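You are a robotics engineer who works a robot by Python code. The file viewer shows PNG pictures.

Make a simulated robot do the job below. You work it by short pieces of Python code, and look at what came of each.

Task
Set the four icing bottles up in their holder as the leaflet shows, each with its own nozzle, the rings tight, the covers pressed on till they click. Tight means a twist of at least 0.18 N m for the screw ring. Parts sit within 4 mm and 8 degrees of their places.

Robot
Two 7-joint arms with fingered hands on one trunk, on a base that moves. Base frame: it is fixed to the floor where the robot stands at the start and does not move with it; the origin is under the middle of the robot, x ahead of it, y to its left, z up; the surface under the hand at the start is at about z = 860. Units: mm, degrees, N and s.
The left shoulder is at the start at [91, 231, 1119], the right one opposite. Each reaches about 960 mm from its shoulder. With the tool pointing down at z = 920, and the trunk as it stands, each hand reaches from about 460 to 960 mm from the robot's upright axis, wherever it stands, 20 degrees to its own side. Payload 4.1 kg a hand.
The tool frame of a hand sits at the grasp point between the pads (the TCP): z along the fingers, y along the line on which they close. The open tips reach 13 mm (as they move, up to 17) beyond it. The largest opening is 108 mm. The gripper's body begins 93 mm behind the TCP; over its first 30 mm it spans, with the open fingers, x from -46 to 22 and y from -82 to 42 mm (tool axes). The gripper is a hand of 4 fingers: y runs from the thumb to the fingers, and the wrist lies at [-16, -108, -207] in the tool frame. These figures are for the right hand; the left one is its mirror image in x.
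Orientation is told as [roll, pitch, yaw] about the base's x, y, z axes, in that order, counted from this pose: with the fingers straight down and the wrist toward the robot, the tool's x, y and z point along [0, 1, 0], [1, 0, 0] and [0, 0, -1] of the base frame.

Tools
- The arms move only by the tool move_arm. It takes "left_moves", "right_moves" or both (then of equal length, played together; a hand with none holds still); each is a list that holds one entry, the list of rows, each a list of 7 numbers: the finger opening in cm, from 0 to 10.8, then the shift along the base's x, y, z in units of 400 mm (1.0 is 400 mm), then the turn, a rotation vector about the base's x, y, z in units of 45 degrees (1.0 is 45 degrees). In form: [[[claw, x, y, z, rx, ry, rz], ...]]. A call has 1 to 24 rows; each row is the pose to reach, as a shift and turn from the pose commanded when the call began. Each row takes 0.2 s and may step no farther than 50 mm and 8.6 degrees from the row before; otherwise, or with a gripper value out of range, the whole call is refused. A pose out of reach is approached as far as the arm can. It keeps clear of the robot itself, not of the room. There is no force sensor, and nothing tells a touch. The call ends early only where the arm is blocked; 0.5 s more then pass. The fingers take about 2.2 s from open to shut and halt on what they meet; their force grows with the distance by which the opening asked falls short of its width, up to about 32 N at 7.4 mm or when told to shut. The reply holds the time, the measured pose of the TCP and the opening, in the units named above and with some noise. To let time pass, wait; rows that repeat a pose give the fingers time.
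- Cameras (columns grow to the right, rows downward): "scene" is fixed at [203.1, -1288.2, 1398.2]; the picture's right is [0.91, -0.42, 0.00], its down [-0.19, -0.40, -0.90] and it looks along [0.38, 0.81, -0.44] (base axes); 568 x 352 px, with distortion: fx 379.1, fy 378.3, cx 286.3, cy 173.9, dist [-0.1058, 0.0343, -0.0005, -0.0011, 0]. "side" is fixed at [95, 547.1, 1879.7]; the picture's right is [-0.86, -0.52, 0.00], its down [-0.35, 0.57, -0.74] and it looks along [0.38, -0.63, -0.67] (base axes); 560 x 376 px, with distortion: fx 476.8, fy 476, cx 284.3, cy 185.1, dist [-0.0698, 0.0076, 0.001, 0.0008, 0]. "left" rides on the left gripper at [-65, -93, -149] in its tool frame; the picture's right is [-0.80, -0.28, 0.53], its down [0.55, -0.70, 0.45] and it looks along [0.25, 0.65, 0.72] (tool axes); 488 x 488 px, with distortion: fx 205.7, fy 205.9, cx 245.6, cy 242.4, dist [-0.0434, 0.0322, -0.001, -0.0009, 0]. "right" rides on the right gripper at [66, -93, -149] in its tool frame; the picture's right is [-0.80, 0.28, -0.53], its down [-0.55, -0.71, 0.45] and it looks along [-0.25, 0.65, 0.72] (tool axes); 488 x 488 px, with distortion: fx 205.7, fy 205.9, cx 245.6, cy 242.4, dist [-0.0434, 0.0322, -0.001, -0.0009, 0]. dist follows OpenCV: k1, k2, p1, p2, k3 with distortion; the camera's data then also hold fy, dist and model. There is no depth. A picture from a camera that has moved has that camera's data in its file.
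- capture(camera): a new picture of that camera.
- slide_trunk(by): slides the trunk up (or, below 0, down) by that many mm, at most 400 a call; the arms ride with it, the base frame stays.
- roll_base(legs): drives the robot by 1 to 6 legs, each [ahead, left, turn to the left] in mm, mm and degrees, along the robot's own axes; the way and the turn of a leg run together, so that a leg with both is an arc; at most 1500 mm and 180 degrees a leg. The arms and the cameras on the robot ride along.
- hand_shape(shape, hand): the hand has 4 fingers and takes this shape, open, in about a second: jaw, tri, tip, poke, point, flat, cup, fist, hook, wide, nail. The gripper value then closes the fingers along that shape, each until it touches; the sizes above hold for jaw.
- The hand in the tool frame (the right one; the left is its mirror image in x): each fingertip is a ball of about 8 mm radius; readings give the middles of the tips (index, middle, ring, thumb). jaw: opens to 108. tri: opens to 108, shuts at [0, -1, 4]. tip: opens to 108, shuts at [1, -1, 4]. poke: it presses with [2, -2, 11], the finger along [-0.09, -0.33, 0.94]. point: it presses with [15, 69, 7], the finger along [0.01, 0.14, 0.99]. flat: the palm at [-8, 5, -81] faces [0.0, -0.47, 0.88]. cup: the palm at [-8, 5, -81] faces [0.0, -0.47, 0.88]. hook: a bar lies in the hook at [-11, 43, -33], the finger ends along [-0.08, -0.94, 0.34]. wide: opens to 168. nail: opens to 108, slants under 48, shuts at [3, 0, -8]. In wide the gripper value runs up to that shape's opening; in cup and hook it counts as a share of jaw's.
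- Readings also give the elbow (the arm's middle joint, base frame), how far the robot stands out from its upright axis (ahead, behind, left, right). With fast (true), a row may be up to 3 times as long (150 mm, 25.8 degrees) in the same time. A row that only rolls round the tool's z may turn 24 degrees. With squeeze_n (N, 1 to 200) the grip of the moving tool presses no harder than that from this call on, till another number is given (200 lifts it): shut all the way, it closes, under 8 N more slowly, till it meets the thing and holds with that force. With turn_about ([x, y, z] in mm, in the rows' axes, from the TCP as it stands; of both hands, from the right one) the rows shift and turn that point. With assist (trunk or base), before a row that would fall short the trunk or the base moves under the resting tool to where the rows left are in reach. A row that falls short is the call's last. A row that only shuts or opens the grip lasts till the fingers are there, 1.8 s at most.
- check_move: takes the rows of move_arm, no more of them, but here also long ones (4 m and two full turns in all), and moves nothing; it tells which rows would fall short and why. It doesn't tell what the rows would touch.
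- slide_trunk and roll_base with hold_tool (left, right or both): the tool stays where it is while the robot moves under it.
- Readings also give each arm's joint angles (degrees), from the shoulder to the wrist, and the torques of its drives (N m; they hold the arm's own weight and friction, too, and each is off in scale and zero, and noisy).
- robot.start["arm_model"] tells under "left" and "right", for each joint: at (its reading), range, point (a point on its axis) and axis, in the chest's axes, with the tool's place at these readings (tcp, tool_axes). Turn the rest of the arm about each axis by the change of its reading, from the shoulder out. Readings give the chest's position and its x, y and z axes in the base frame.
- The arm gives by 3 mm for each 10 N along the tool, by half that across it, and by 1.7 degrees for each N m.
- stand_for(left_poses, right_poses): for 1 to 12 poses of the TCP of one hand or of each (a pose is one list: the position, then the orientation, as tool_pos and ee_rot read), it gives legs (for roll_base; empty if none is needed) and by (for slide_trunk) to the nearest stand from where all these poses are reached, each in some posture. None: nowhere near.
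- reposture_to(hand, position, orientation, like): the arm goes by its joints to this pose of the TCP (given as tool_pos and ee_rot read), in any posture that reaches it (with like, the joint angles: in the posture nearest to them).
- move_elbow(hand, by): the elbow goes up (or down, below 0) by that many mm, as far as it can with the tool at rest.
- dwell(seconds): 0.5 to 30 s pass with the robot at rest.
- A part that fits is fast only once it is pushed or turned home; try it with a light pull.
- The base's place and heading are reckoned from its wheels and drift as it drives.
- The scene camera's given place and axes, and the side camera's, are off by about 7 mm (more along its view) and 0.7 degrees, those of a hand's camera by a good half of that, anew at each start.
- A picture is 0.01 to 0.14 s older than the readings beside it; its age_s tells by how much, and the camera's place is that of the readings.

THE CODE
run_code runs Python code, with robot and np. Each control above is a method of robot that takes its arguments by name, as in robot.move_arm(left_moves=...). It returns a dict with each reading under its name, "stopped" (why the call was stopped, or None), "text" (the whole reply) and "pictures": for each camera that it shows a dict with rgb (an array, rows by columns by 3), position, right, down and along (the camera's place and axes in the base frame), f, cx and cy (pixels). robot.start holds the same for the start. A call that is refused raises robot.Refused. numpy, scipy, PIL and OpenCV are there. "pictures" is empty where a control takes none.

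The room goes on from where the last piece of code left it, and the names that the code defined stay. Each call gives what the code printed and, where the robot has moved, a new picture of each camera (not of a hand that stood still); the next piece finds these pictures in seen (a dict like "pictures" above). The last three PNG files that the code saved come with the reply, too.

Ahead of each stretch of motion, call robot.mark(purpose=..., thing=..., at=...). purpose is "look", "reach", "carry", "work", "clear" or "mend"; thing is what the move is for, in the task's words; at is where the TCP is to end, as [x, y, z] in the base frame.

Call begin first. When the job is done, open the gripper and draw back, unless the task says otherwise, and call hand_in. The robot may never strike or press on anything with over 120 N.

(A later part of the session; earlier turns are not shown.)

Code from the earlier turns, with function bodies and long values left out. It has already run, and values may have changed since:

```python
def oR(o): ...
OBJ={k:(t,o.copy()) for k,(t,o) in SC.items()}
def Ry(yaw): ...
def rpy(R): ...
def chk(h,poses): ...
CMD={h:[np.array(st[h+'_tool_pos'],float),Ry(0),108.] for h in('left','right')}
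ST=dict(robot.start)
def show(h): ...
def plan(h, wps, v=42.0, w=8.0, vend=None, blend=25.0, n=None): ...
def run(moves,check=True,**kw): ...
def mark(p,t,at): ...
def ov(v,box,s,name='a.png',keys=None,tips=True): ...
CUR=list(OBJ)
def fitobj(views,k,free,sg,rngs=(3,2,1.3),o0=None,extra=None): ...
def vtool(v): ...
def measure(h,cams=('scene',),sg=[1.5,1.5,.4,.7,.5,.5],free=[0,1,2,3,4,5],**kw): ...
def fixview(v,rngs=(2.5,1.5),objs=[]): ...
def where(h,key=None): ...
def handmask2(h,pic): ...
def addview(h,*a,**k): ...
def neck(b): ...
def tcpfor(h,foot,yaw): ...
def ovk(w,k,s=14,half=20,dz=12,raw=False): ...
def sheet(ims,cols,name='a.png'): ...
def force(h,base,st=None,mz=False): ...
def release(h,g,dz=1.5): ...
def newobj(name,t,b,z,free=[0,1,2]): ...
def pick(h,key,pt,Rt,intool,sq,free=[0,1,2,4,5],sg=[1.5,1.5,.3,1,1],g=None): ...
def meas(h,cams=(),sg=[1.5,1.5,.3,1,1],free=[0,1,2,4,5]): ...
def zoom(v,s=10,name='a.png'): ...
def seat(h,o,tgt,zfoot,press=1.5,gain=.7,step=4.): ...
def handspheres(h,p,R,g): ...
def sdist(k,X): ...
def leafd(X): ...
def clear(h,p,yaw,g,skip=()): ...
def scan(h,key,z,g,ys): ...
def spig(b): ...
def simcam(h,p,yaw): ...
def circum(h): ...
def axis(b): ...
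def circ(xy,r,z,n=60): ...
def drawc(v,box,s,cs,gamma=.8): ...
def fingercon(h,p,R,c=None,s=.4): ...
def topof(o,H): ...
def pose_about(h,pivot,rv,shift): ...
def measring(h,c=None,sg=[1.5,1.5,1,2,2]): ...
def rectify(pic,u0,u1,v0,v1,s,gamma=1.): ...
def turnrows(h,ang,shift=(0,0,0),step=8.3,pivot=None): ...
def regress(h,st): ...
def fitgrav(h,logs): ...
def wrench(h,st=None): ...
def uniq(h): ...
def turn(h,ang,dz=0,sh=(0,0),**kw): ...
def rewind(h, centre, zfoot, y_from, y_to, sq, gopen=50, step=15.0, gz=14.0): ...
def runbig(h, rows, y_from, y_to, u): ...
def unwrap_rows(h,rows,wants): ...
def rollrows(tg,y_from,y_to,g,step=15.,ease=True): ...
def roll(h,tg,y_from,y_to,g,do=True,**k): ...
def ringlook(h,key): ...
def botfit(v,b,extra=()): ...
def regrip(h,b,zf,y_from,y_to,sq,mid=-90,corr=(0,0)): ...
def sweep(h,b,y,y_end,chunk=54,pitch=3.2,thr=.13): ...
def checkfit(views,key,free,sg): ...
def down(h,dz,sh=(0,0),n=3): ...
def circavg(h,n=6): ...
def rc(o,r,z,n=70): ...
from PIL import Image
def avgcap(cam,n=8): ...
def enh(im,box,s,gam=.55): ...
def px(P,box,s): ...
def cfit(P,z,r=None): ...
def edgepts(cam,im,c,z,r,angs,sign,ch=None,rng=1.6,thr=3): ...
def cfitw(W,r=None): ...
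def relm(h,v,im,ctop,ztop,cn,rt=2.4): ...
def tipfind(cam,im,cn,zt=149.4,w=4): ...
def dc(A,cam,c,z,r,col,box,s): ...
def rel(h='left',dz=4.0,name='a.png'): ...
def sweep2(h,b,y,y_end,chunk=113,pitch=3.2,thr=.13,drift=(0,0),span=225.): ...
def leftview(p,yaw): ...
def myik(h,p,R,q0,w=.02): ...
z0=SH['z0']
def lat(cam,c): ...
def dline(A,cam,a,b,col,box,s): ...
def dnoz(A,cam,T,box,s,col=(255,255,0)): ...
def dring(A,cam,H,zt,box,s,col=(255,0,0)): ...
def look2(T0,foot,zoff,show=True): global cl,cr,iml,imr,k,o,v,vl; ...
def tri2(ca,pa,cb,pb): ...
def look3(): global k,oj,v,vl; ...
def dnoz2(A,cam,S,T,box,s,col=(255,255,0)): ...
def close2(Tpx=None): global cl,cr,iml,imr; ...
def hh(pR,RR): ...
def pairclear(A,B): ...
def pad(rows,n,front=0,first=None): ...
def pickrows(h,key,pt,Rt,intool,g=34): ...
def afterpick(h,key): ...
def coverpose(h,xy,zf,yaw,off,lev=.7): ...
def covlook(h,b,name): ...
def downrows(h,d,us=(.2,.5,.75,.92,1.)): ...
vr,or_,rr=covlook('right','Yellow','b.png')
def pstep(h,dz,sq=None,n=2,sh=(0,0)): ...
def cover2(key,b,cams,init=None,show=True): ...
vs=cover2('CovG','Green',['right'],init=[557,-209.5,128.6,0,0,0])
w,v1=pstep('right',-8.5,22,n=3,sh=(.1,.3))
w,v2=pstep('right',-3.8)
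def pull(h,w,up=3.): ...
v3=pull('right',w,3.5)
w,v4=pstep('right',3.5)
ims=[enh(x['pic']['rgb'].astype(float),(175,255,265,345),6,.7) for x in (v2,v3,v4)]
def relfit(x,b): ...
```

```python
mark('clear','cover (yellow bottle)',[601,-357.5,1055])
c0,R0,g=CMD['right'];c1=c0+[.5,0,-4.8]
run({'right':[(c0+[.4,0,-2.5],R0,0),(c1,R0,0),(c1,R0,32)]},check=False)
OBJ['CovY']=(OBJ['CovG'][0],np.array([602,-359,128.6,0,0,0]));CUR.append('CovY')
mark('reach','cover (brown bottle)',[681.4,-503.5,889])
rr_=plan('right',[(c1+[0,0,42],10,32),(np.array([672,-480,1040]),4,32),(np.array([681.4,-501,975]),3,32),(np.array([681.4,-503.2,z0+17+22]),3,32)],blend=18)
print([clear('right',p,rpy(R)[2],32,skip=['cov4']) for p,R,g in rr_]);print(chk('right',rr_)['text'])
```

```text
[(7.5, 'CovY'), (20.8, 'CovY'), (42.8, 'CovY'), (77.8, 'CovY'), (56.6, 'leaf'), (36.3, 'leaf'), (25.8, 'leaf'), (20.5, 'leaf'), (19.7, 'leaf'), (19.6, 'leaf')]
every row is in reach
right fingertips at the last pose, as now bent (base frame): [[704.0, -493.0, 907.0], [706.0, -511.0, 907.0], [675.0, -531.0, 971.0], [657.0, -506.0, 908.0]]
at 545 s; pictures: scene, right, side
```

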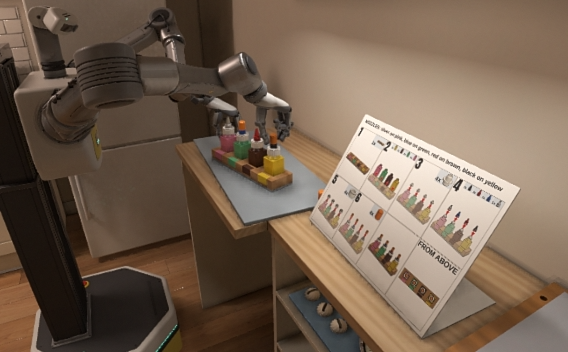

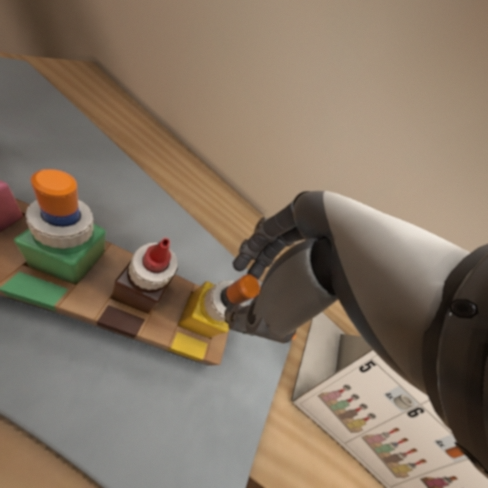

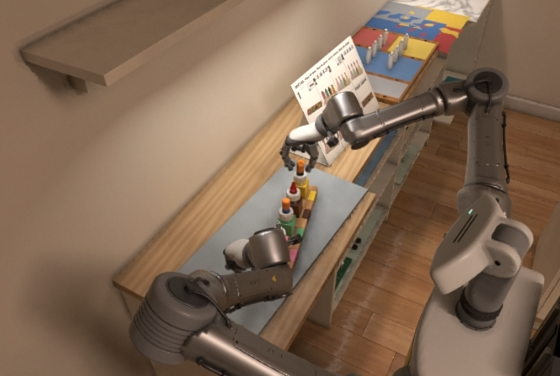

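```python
run({'right':rr_});show('right')
vr,ptr,Rtr=where('right','cov4');fitobj([vr],'cov4',[0,1],[1,1]);ov(vr,(120,170,360,410),4,'a.png')
```

```text
right t 546.9 pos [681.7, -500.7, 910.7] rot [0.3, 0.1, 3.1] open 33.5 cmd [ 681.4  -503.2   911.03] [0. 0. 3.] 32.0
  tips [[8.9, 21.9, 3.4], [-8.8, 23.9, 3.8], [-27.1, -8.5, -59.7], [-2.4, -24.6, 2.1]] q [101.8, 86.9, -119.7, 100.3, 83.9, -30.0, 36.8] tq [18.57, 1.67, 9.74, -3.04, -0.95, 0.87, 0.02]
cov4 in tool [-3.17 -0.58 38.66] tcp [ 681.99 -500.6   910.7 ] cmd [ 681.4  -503.2   911.03]
fit cov4 [ 681.72 -503.64    0.      0.      0.      0.  ] sd [0.21 0.17] n [58] med [0.22]
at 547 s; pictures: scene, right, side, a.png
```

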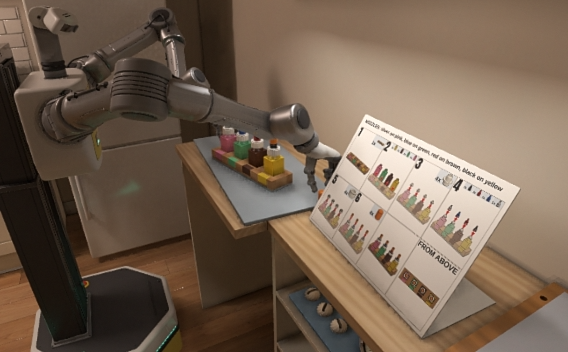

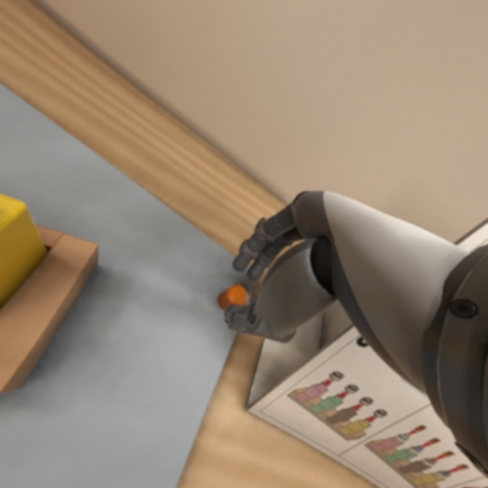

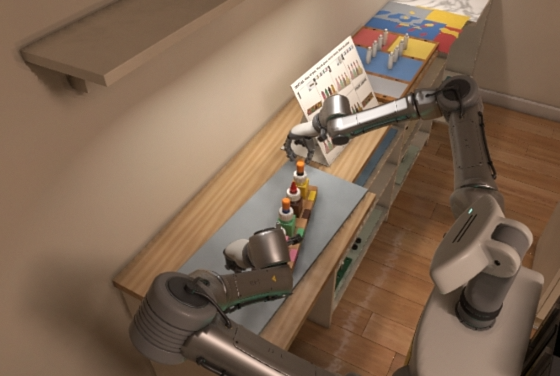

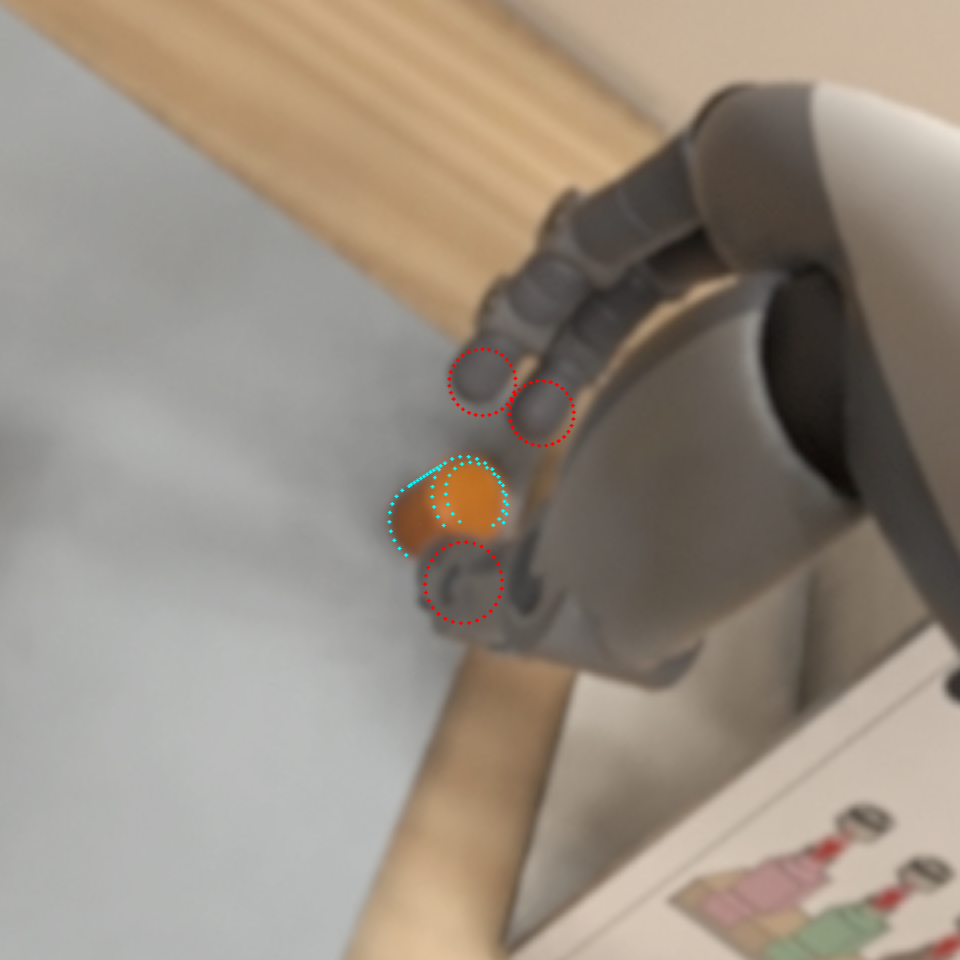

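```python
vl,ptl,Rtl=where('left','cov1')
mark('reach','covers',[681.7,-503.6,889])
run({'left':pickrows('left','cov1',ptl,Rtl,[-.5,-.3,17],34),'right':pickrows('right','cov4',ptr,Rtr,[-.6,.7,17],32)},check=False,squeeze_n=12)
vl=afterpick('left','cov1');vr=afterpick('right','cov4')
zoom(vl,8,'a.png');zoom(vr,8,'b.png')
for kk in ('RingP','NozP'): print(OBJ[kk][1][:3]);fitobj([vl],kk,[0,1],[1.5,1.5])
print(OBJ['RingB'][1],OBJ['NozB'][1])
pl,Rl=coverpose('left',OBJ['RingP'][1][:2]*.5+OBJ['NozP'][1][:2]*.5,153,-72,np.array([-3,2.2,1.8]));pr,Rr_=coverpose('right',[579.3,-283.5],153,40,np.array([-.8,.6,1.2]))
cl0=CMD['left'][0];cr0=CMD['right'][0]
rr_=plan('right',[(cr0+[0,4,90],5,0),(np.array([660,-450,1056]),Ry(18),0),(np.r_[pr[:2],1054],Rr_,0),(pr,Rr_,0)],blend=18)
ll_=plan('left',[(cl0+[0,0,90],-20,0),(np.array([560,-50,1050]),-40,0),(np.r_[pl[:2],1050],Rl,0),(pl,Rl,0)],blend=18,n=len(rr_))
print(np.array([np.r_[a[0],b[0]] for a,b in zip(ll_,rr_)]).round(0),pairclear(ll_,rr_))
print([clear('left',p,rpy(R)[2],20) for p,R,g in ll_[:-1]]);print([clear('right',p,rpy(R)[2],20) for p,R,g in rr_[:-1]])
```

```text
cov1 in tool [-0.15 -1.05 40.68] tcp [564.81 -32.04 912.72] cmd [566.8  -34.4  910.03]
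fit held102 [563.98 -32.29   0.04   0.     1.06   0.57] sd [0.32 0.16 0.28 0.5  0.62] n [81] med [0.17]
left tcp [564.24 -31.75 887.75] off [-2.12  2.01  1.41] in tool [-0.59 -0.02 15.69] moved [-0.11 -0.56] open 13.6 [[-8.4, 14.0, 5.0], [8.5, 12.6, 3.7], [-0.4, -16.1, 2.9]] [ 0.17 -0.31  0.28  0.01 -0.01  0.02]
fit held103 [ 680.02 -504.72    0.01    0.     -1.65   -0.33] sd [0.42 0.3  0.29 0.88 1.  ] n [71] med [0.3]
right tcp [ 678.98 -506.2   890.07] off [-1.52 -0.4   0.7 ] in tool [ 1.38  1.15 18.03] moved [-1.7  -1.07] open 13.2 [[8.8, 13.9, 4.7], [-10.0, 10.2, 4.9], [-0.1, -15.8, 3.0]] [ 1.89 -0.26 -0.99 -0.01 -0.01 -0.05]
[ 536.3  -134.88   95.3 ]
fit RingP [ 536.25 -134.35   95.3     0.      0.      0.  ] sd [0.04 0.04] n [220] med [0.39]
[ 536.4 -134.9  109.6]
fit NozP [ 536.58 -134.9   109.6     0.      0.      0.  ] sd [0.09 0.08] n [57] med [0.13]
[ 579.  -284.3   95.     0.     0.     0. ] [ 579.69 -282.59  109.79    0.      0.      0.  ]
[[ 566.  -34.  907.  680. -505.  911.]
 [ 566.  -34.  945.  680. -503.  949.]
 [ 566.  -35.  981.  678. -496.  986.]
 [ 564.  -41. 1008.  670. -476. 1017.]
 [ 561.  -47. 1035.  662. -454. 1048.]
 [ 558.  -59. 1050.  647. -423. 1056.]
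 [ 554.  -78. 1050.  630. -389. 1055.]
 [ 549.  -98. 1050.  613. -354. 1055.]
 [ 544. -117. 1050.  596. -319. 1054.]
 [ 541. -132. 1048.  584. -294. 1052.]
 [ 540. -137. 1041.  580. -286. 1044.]
 [ 540. -137. 1039.  580. -286. 1042.]] [344. 347. 348. 339. 320. 286. 242. 192. 136.  94.  81.  81.]
[(35.9, 'hold'), (46.0, 'hold'), (59.7, 'Pink'), (61.4, 'RingP'), (65.1, 'NozP'), (55.2, 'NozP'), (36.4, 'NozP'), (21.5, 'NozP'), (16.5, 'NozP'), (17.3, 'NozP'), (11.7, 'NozP')]
[(18.1, 'leaf'), (22.4, 'leaf'), (34.0, 'leaf'), (58.8, 'leaf'), (88.7, 'leaf'), (62.4, 'CovY'), (31.9, 'CovY'), (16.7, 'CovY'), (25.7, 'CovY'), (19.3, 'NozB'), (14.0, 'NozB')]
at 550 s; pictures: scene, right, left, side, a.png, b.png
```

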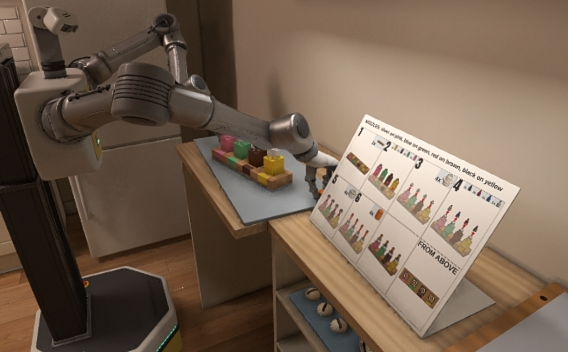

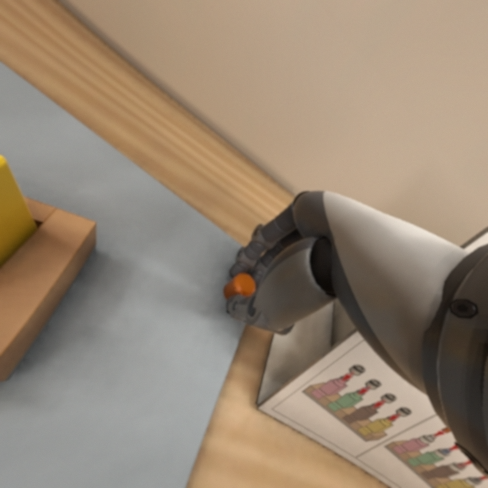

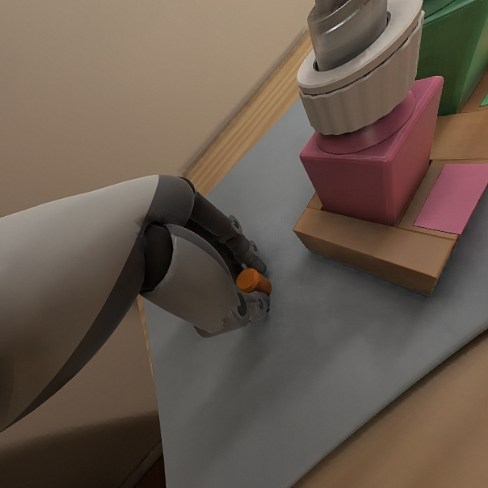

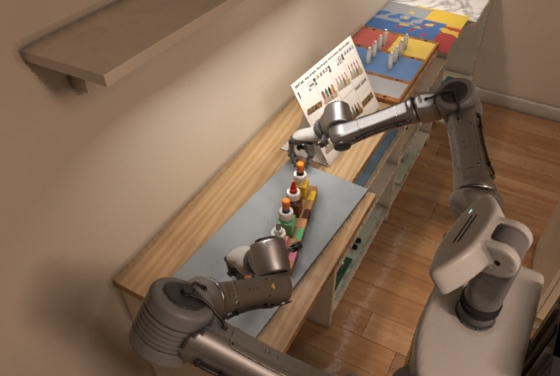

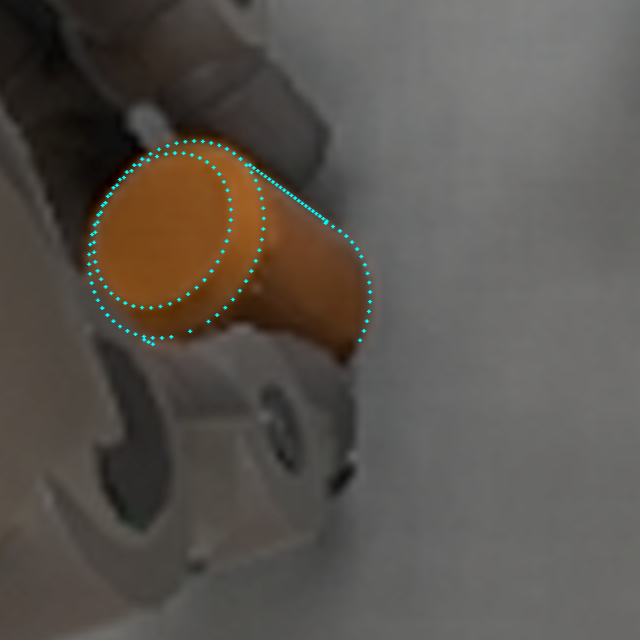

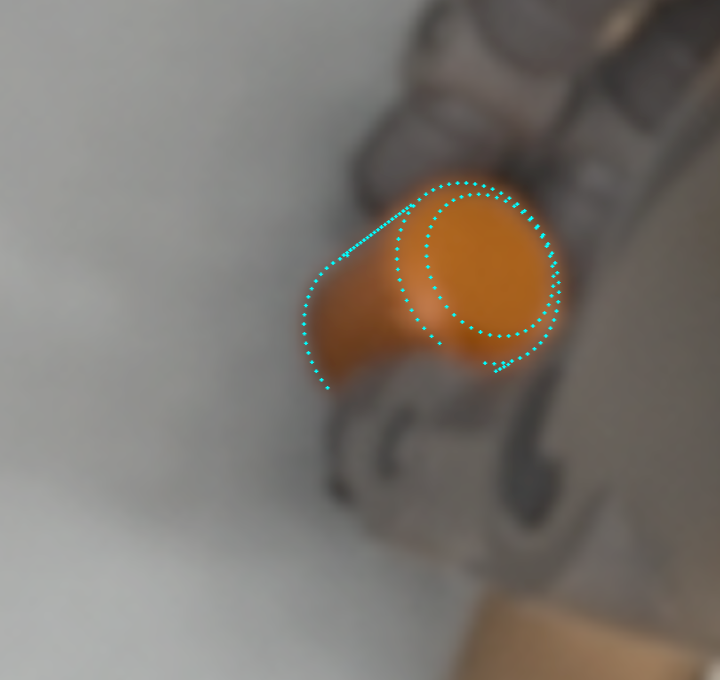

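```python
mark('carry','covers (pink and brown bottles)',pl.tolist())
run({'left':ll_,'right':rr_})
vl,ol,rl=covlook('left','Pink','a.png');vr,or_,rr=covlook('right','Brown','b.png')
```

```text
fit held104 [ 536.46 -133.55  153.15  -56.83    0.44    0.36] sd [0.24 0.26 0.24 0.6  0.58] n [87] med [0.15]
fit RingP [ 535.13 -134.32   95.3     0.      0.      0.  ] sd [0.12 0.12] n [96] med [0.33]
left tcp [ 537.64 -133.65 1040.93] off [-2.48  2.87  2.02] cover [ 536.46 -133.55  153.15    0.44    0.36] ring [ 535.13 -134.32   95.3 ] noz [ 536.58 -134.9 ] W [-0.63  0.3   0.49]
fit held105 [ 580.97 -285.66  151.45   36.6    -0.5    -0.07] sd [0.42 0.27 0.24 0.81 0.95] n [72] med [0.22]
fit RingB [ 579.51 -284.45   95.      0.      0.      0.  ] sd [0.25 0.17] n [82] med [0.41]
right tcp [ 581.81 -288.17 1041.46] off [ 1.4  -2.02 -0.37] cover [ 580.97 -285.66  151.45   -0.5    -0.07] ring [ 579.51 -284.45   95.  ] noz [ 579.69 -282.59] W [ 0.6   0.09 -0.48]
at 553 s; pictures: scene, right, left, side, a.png, b.png
```

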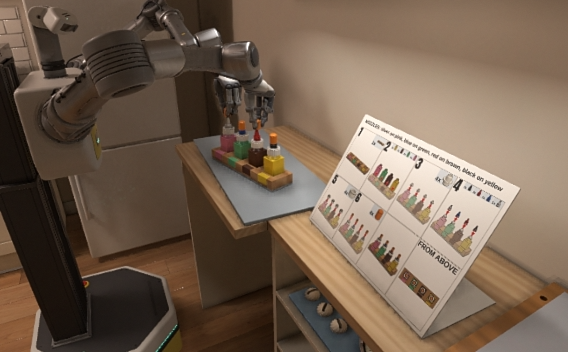

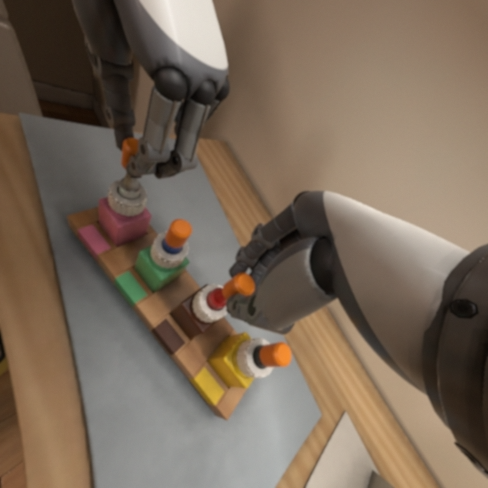

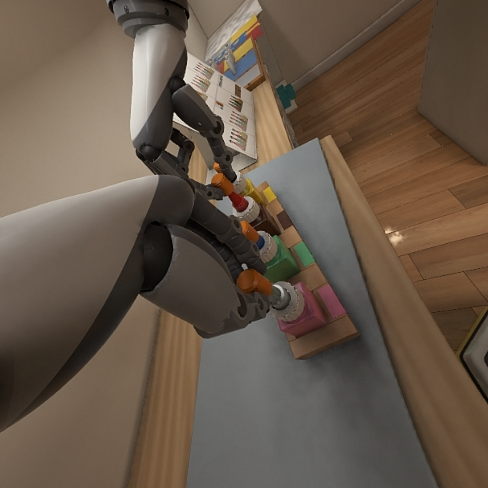

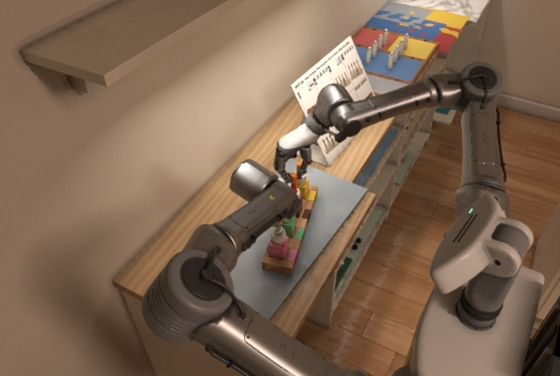

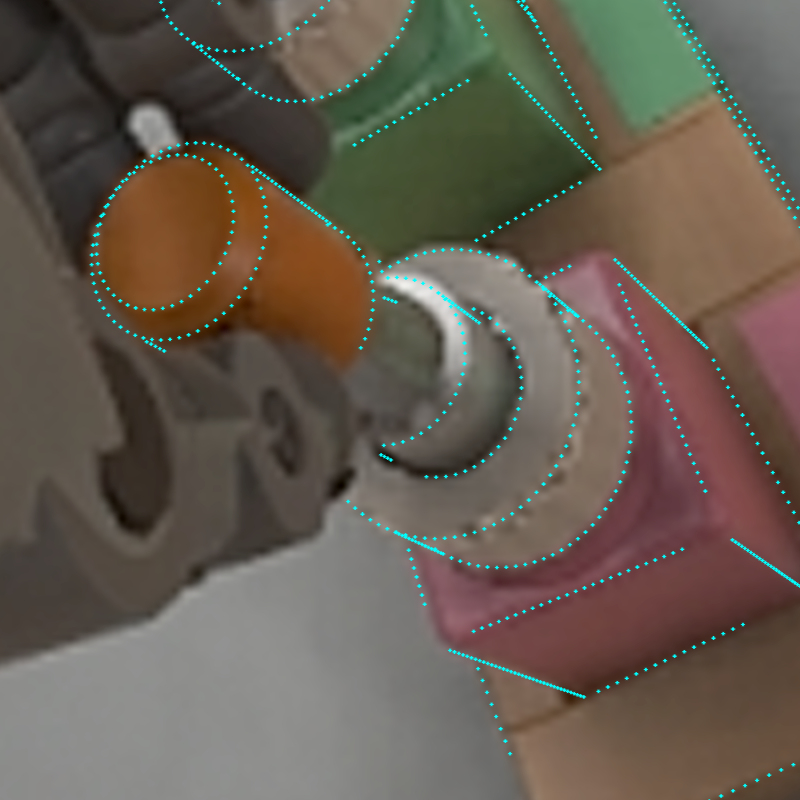

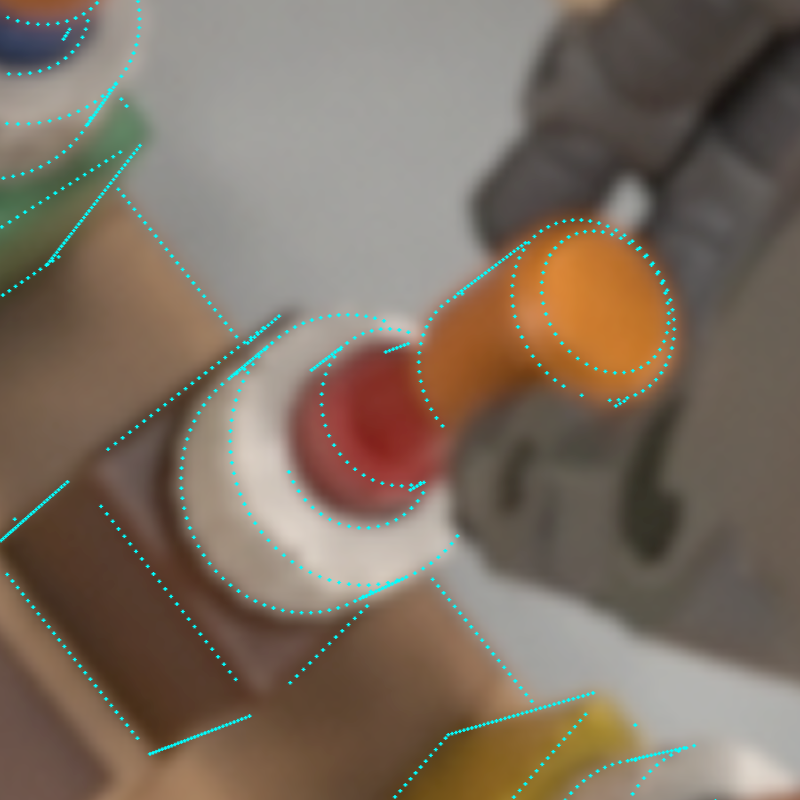

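```python
us=(.08,.4,.72,.92,1.)
run({'left':downrows('left',(-.7,-1.1,131-153.15),us),'right':downrows('right',(-1.3,1.0,130.5-151.45),us)},check=False)
OBJ['NozB'][1][:2]=[579.5,-284.3]
vl,ol,rl=covlook('left','Pink','a.png');vr,or_,rr=covlook('right','Brown','b.png')
```

```text
fit held106 [ 536.2  -134.78  131.68  -56.74    0.64    1.36] sd [0.24 0.27 0.24 0.62 0.59] n [88] med [0.2]
fit RingP [ 535.16 -134.41   95.3     0.      0.      0.  ] sd [0.11 0.13] n [90] med [0.4]
left tcp [ 537.53 -134.76 1019.48] off [-1.88  2.86  2.72] cover [ 536.2  -134.78  131.68    0.64    1.36] ring [ 535.16 -134.41   95.3 ] noz [ 536.58 -134.9 ] W [ 0.04 -0.76 -0.82]
fit held107 [ 577.76 -283.65  130.82   36.61   -0.67    0.4 ] sd [0.42 0.27 0.24 0.8  0.96] n [74] med [0.21]
fit RingB [ 578.5  -284.24   95.      0.      0.      0.  ] sd [0.21 0.19] n [79] med [0.39]
right tcp [ 578.57 -286.09 1020.8 ] off [-0.54 -0.94 -0.08] cover [ 577.76 -283.65  130.82   -0.67    0.4 ] ring [ 578.5  -284.24   95.  ] noz [ 579.5 -284.3] W [ 1.05 -0.25 -0.68]
at 554 s; pictures: scene, right, left, side, a.png, b.png
```

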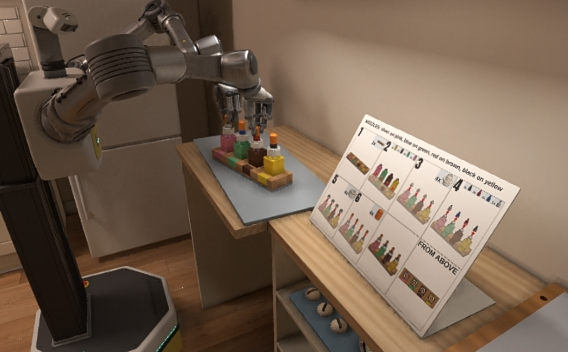

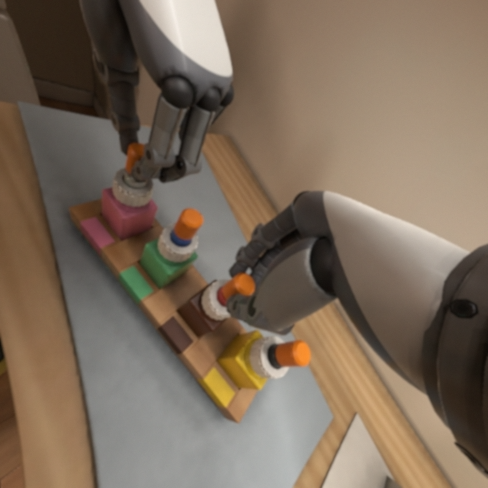

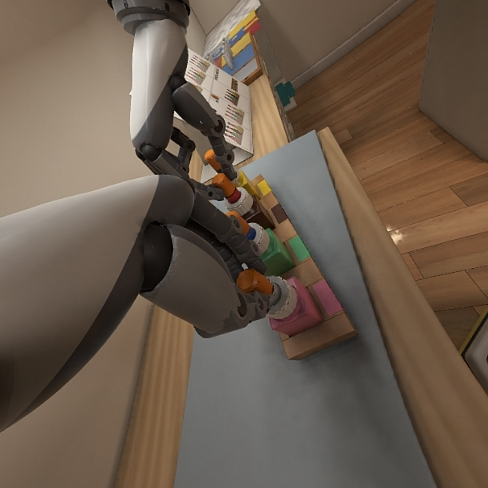

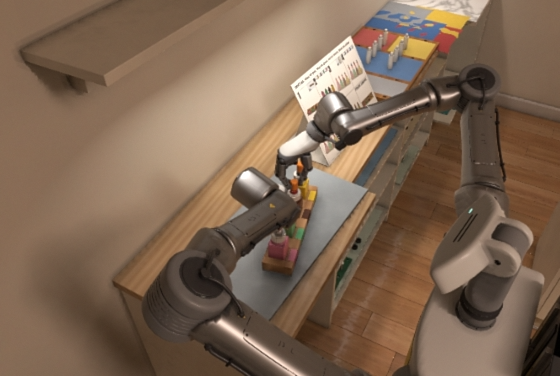

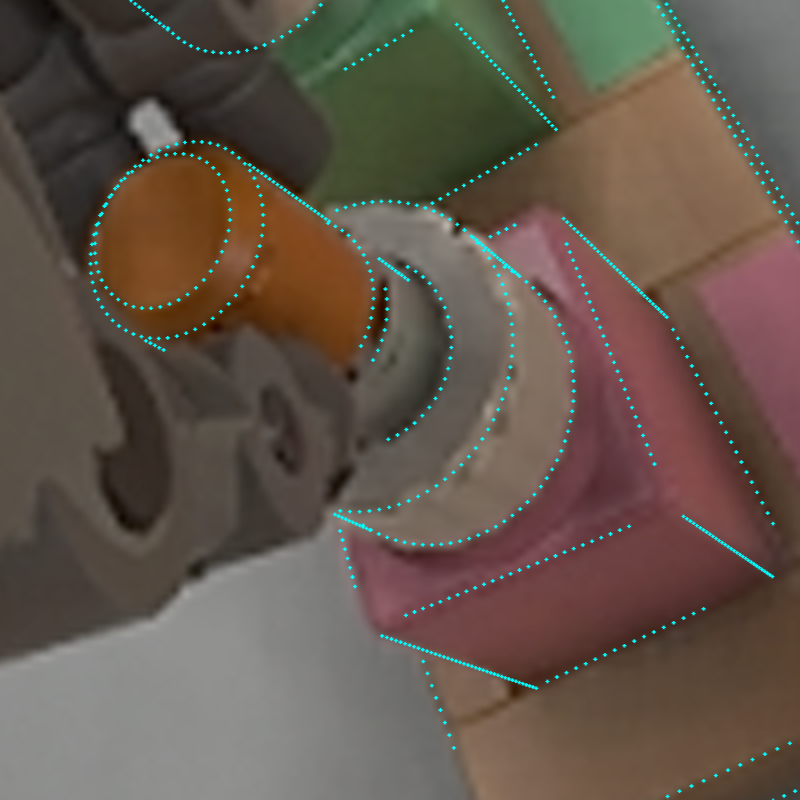

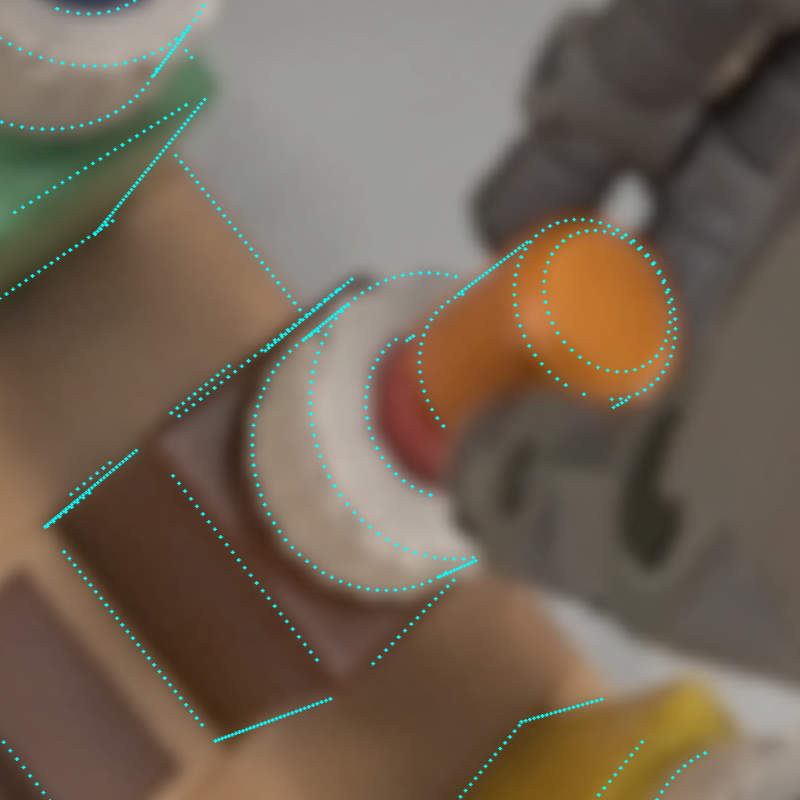

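```python
mark('work','covers (pink and brown bottles)',[537.5,-134.7,1015])
us=(.2,.5,.8,1.)
run({'left':downrows('left',(-.3,0,-12.3),us),'right':downrows('right',(.8,-.3,-13.),us)},check=False,squeeze_n=22)
def both():
    out=[]
    for h in ('left','right'):
        x=addview(h,store=False);fixview(x);w=wrench(h)[0];print(h,'cmd',CMD[h][0],'vis',vtool(x)[0],'F',w[:3],np.array(ST[h+'_fingertips'])[[0,1,3]].tolist());out+=[x,w]
    return out
l1,wl,r1,wr=both()
Image.fromarray(np.hstack([enh(l1['pic']['rgb'].astype(float),(225,250,325,350),7,.7),enh(r1['pic']['rgb'].astype(float),(170,250,270,350),7,.7)])).save('a.png')
```

```text
left cmd [ 539.11 -137.62 1004.46] vis [ 536.43 -135.67 1015.04] F [ 3.85  0.36 16.11] [[-11.4, 10.3, 4.6], [8.6, 10.9, 4.6], [0.1, -15.9, 3.3]]
right cmd [ 579.91 -285.46 1007.88] vis [ 579.92 -286.04 1016.9 ] F [ 1.43 -2.48 16.23] [[10.4, 12.1, 4.3], [-10.8, 10.3, 4.1], [-0.4, -14.6, 2.3]]
at 555 s; pictures: scene, right, left, side, a.png
```

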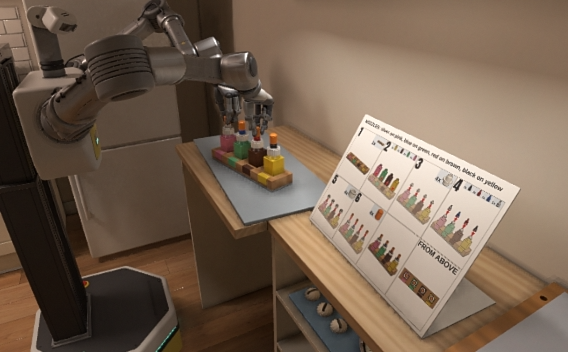

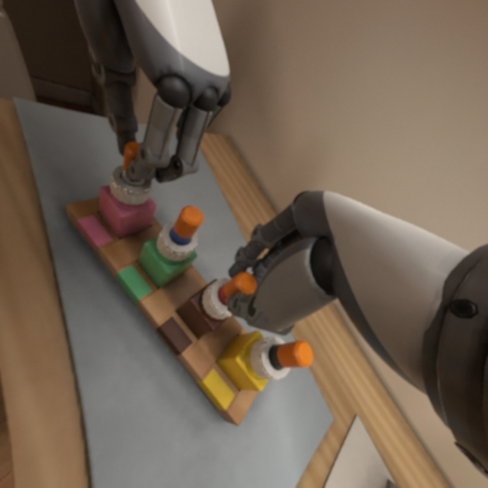

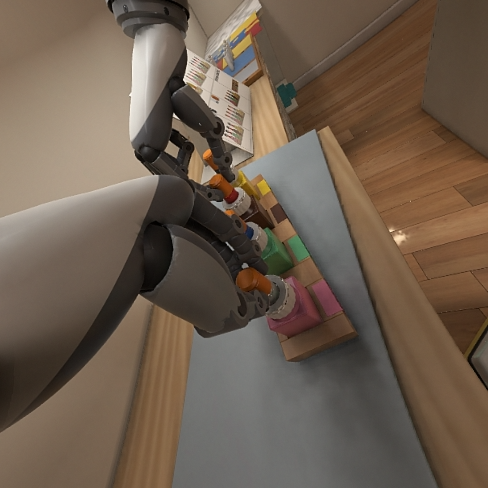

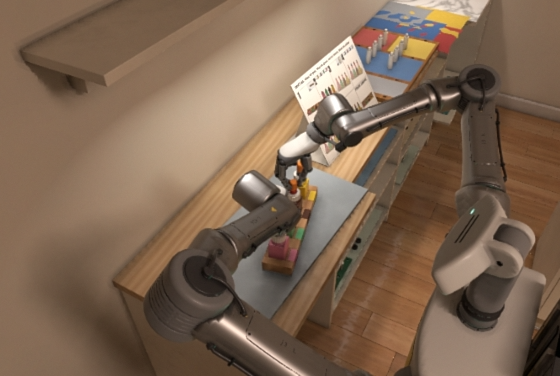

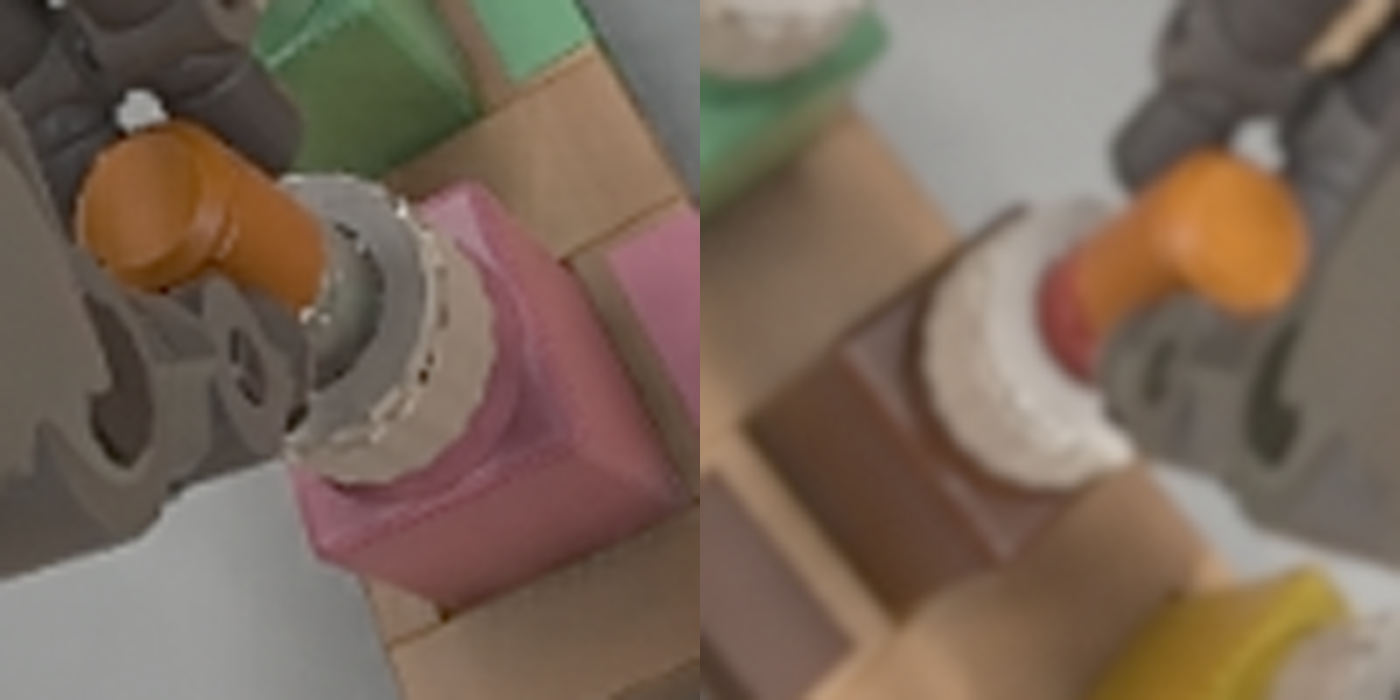

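```python
us=(.4,.75,1.)
run({'left':downrows('left',(0,0,15.),us),'right':downrows('right',(0,0,13.8),us)},check=False,squeeze_n=10)
l2,wl,r2,wr=both()
A=np.hstack([enh(x['pic']['rgb'].astype(float),(225,250,325,350),6,.7) for x in (l1,l2)]);B=np.hstack([enh(x['pic']['rgb'].astype(float),(170,250,270,350),6,.7) for x in (r1,r2)])
Image.fromarray(np.vstack([A,B])).save('a.png')
for b,xs in (('Pink',(l1,l2)),('Brown',(r1,r2))):
    for x in xs:
        key='Ring'+b[0];o0=OBJ[key][1].copy();fitobj([x[0] if False else x],key,[0,1,2],[.5,.5,6]);OBJ[key][1][:]=o0
for b,key in (('Pink','RingP'),('Brown','RingB')):
    for xs in ((l1,r1),(l2,r2)):
        o0=OBJ[key][1].copy();print('two views',end=' ');fitobj(list(xs),key,[0,1,2],[2,2,6]);OBJ[key][1][:]=o0
```

```text
left cmd [ 539.11 -137.62 1019.46] vis [ 536.42 -135.21 1018.2 ] F [-0.77  0.77 -1.53] [[-8.3, 12.1, 3.7], [10.4, 12.5, 3.7], [1.0, -16.7, 2.9]]
right cmd [ 579.91 -285.46 1021.68] vis [ 578.05 -286.06 1022.  ] F [ 1.28  0.22 -2.62] [[10.4, 12.1, 4.3], [-9.0, 10.3, 5.3], [0.2, -15.8, 2.8]]
fit RingP [ 534.72 -134.71   95.09    0.      0.      0.  ] sd [0.3  0.28 0.83] n [95] med [0.34]
fit RingP [ 534.68 -134.12   96.61    0.      0.      0.  ] sd [0.31 0.28 0.86] n [89] med [0.27]
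fit RingB [ 578.02 -284.28   98.36    0.      0.      0.  ] sd [0.43 0.15 0.95] n [79] med [0.32]
fit RingB [ 577.75 -283.94   97.45    0.      0.      0.  ] sd [0.45 0.18 1.02] n [82] med [0.43]
two views fit RingP [ 534.68 -134.9    94.83    0.      0.      0.  ] sd [0.13 0.11 0.25] n [95, 87] med [0.32, 0.4]
two views fit RingP [ 534.56 -133.83   97.29    0.      0.      0.  ] sd [0.14 0.12 0.3 ] n [91, 73] med [0.27, 0.52]
two views fit RingB [ 579.49 -284.01   95.14    0.      0.      0.  ] sd [0.19 0.17 0.27] n [60, 76] med [0.24, 0.44]
two views fit RingB [ 577.22 -283.93   97.49    0.      0.      0.  ] sd [0.19 0.16 0.26] n [64, 82] med [0.29, 0.35]
at 557 s; pictures: scene, right, left, side, a.png
```

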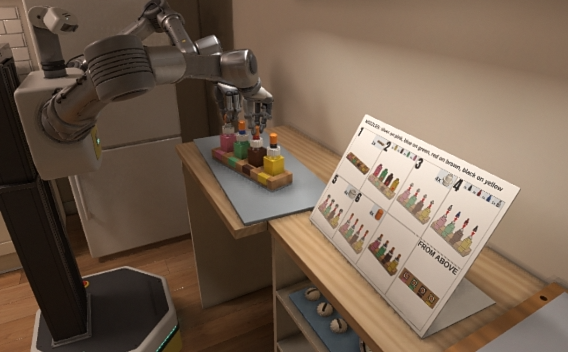

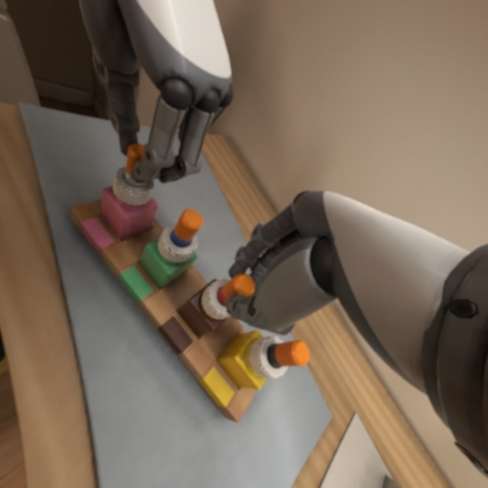

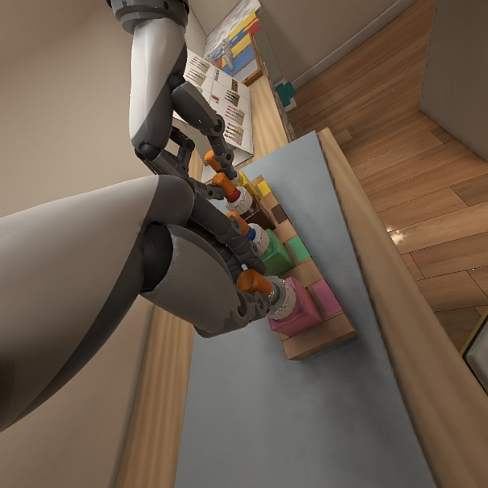

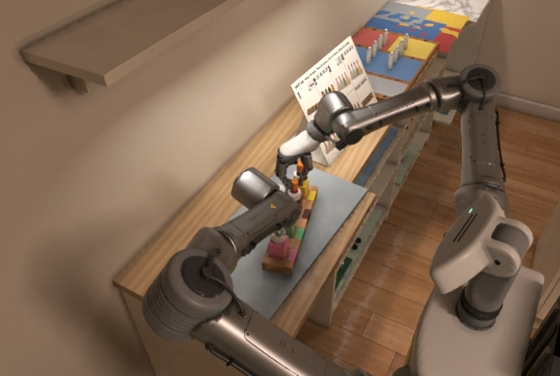

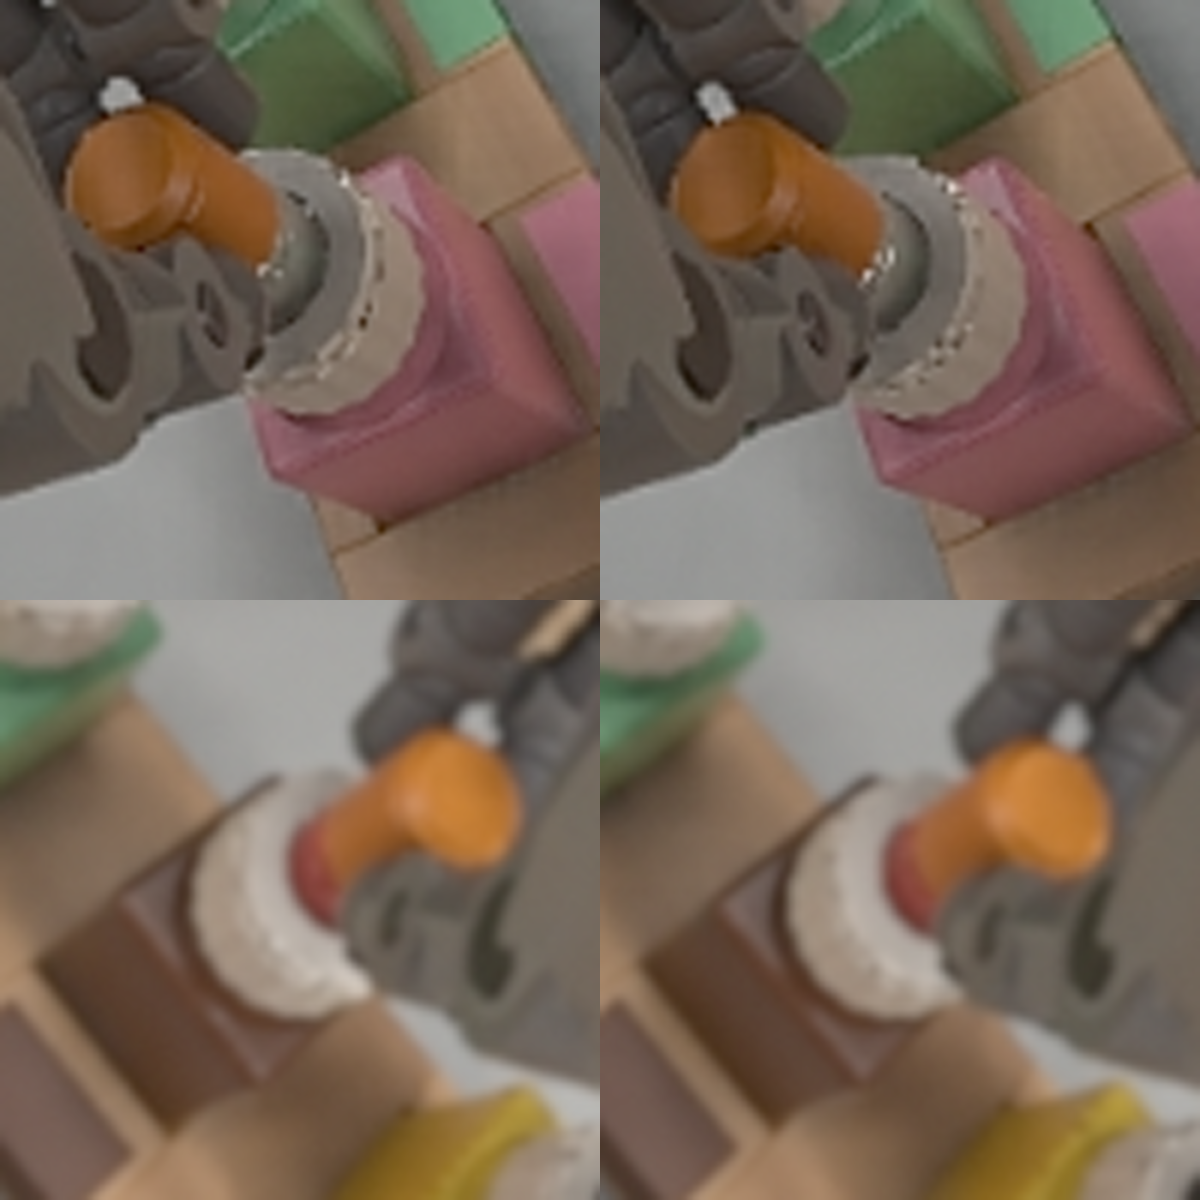

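```python
mark('clear','covers (pink and brown bottles)',[510,-30,1100])
cl0,Rl,_=CMD['left'];cr0,Rr_,_=CMD['right'];dl=np.array([1.2,-.7,-5.4]);dr_=np.array([1.6,-.2,-3.9])
run({'left':[(cl0+dl*[1,1,.5],Rl,0),(cl0+dl,Rl,0),(cl0+dl,Rl,36)],'right':[(cr0+dr_*[1,1,.5],Rr_,0),(cr0+dr_,Rr_,0),(cr0+dr_,Rr_,36)]},check=False)
cl0=CMD['left'][0];cr0=CMD['right'][0]
ll_=plan('left',[(cl0+[0,0,48],-68,40),(np.array([520,-30,1100]),-25,60)],blend=15,n=8)
rr_=plan('right',[(cr0+[0,0,46],38,40),(np.array([540,-420,1100]),15,60)],blend=15,n=8)
print(np.array([np.r_[a[0],b[0]] for a,b in zip(ll_,rr_)]).round(0),pairclear(ll_,rr_))
run({'left':ll_,'right':rr_});show('left');show('right')
for b,xy in (('P',(536,-134.7)),('G',(557.8,-209.6)),('B',(579.2,-284.2)),('Y',(602,-359))):
    OBJ['Cov'+b]=(OBJ['CovG'][0],np.r_[xy,128.6,0,0,0]);OBJ['Ring'+b][1][:]=np.r_[xy,95,0,0,0];OBJ['Noz'+b][1][:2]=xy
    if 'Cov'+b not in CUR: CUR.append('Cov'+b)
vs=[]
for c in ('left','right'):
    w=addview(c,store=False);w['pic']['rgb']=avgcap(c,4)[0].round().astype('uint8');fixview(w);vs.append(w)
Image.fromarray(vs[0]['pic']['rgb']).resize((976,976),Image.BICUBIC).save('a.png');Image.fromarray(vs[1]['pic']['rgb']).resize((976,976),Image.BICUBIC).save('b.png')
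Image.fromarray(enh(avgcap('scene',4)[0],(195,105,320,205),9,.9)).save('c.png')
ho=fitobj(vs,'hold',[0,1,3],[2,2,3])
for b in ('Pink','Green','Brown','Yellow'):
    fitobj(vs,b,[0,1,2,3],[2,2,3,5]);fitobj(vs,'Ring'+b[0],[0,1,2],[2,2,3]);fitobj(vs,'Cov'+b[0],[0,1,2,4,5],[2,2,3,3,3])
```

```text
[[ 540. -138. 1040.  582. -286. 1036.]
 [ 538. -126. 1066.  579. -292. 1063.]
 [ 534. -104. 1074.  571. -321. 1073.]
 [ 530.  -81. 1082.  561. -351. 1081.]
 [ 525.  -58. 1090.  552. -382. 1090.]
 [ 522.  -40. 1096.  544. -406. 1096.]
 [ 520.  -31. 1100.  541. -418. 1100.]
 [ 520.  -30. 1100.  540. -420. 1100.]] [ 74.  91. 137. 190. 246. 269. 279. 281.]
Traceback (most recent call last):
  File "code180", line 8, in <module>
    run({'left':ll_,'right':rr_});show('left');show('right')
    ~~~^^^^^^^^^^^^^^^^^^^^^^^^^^
Refused: row 3 steps farther than a row can; nothing moved
at 558 s; pictures: scene, right, left, side
```

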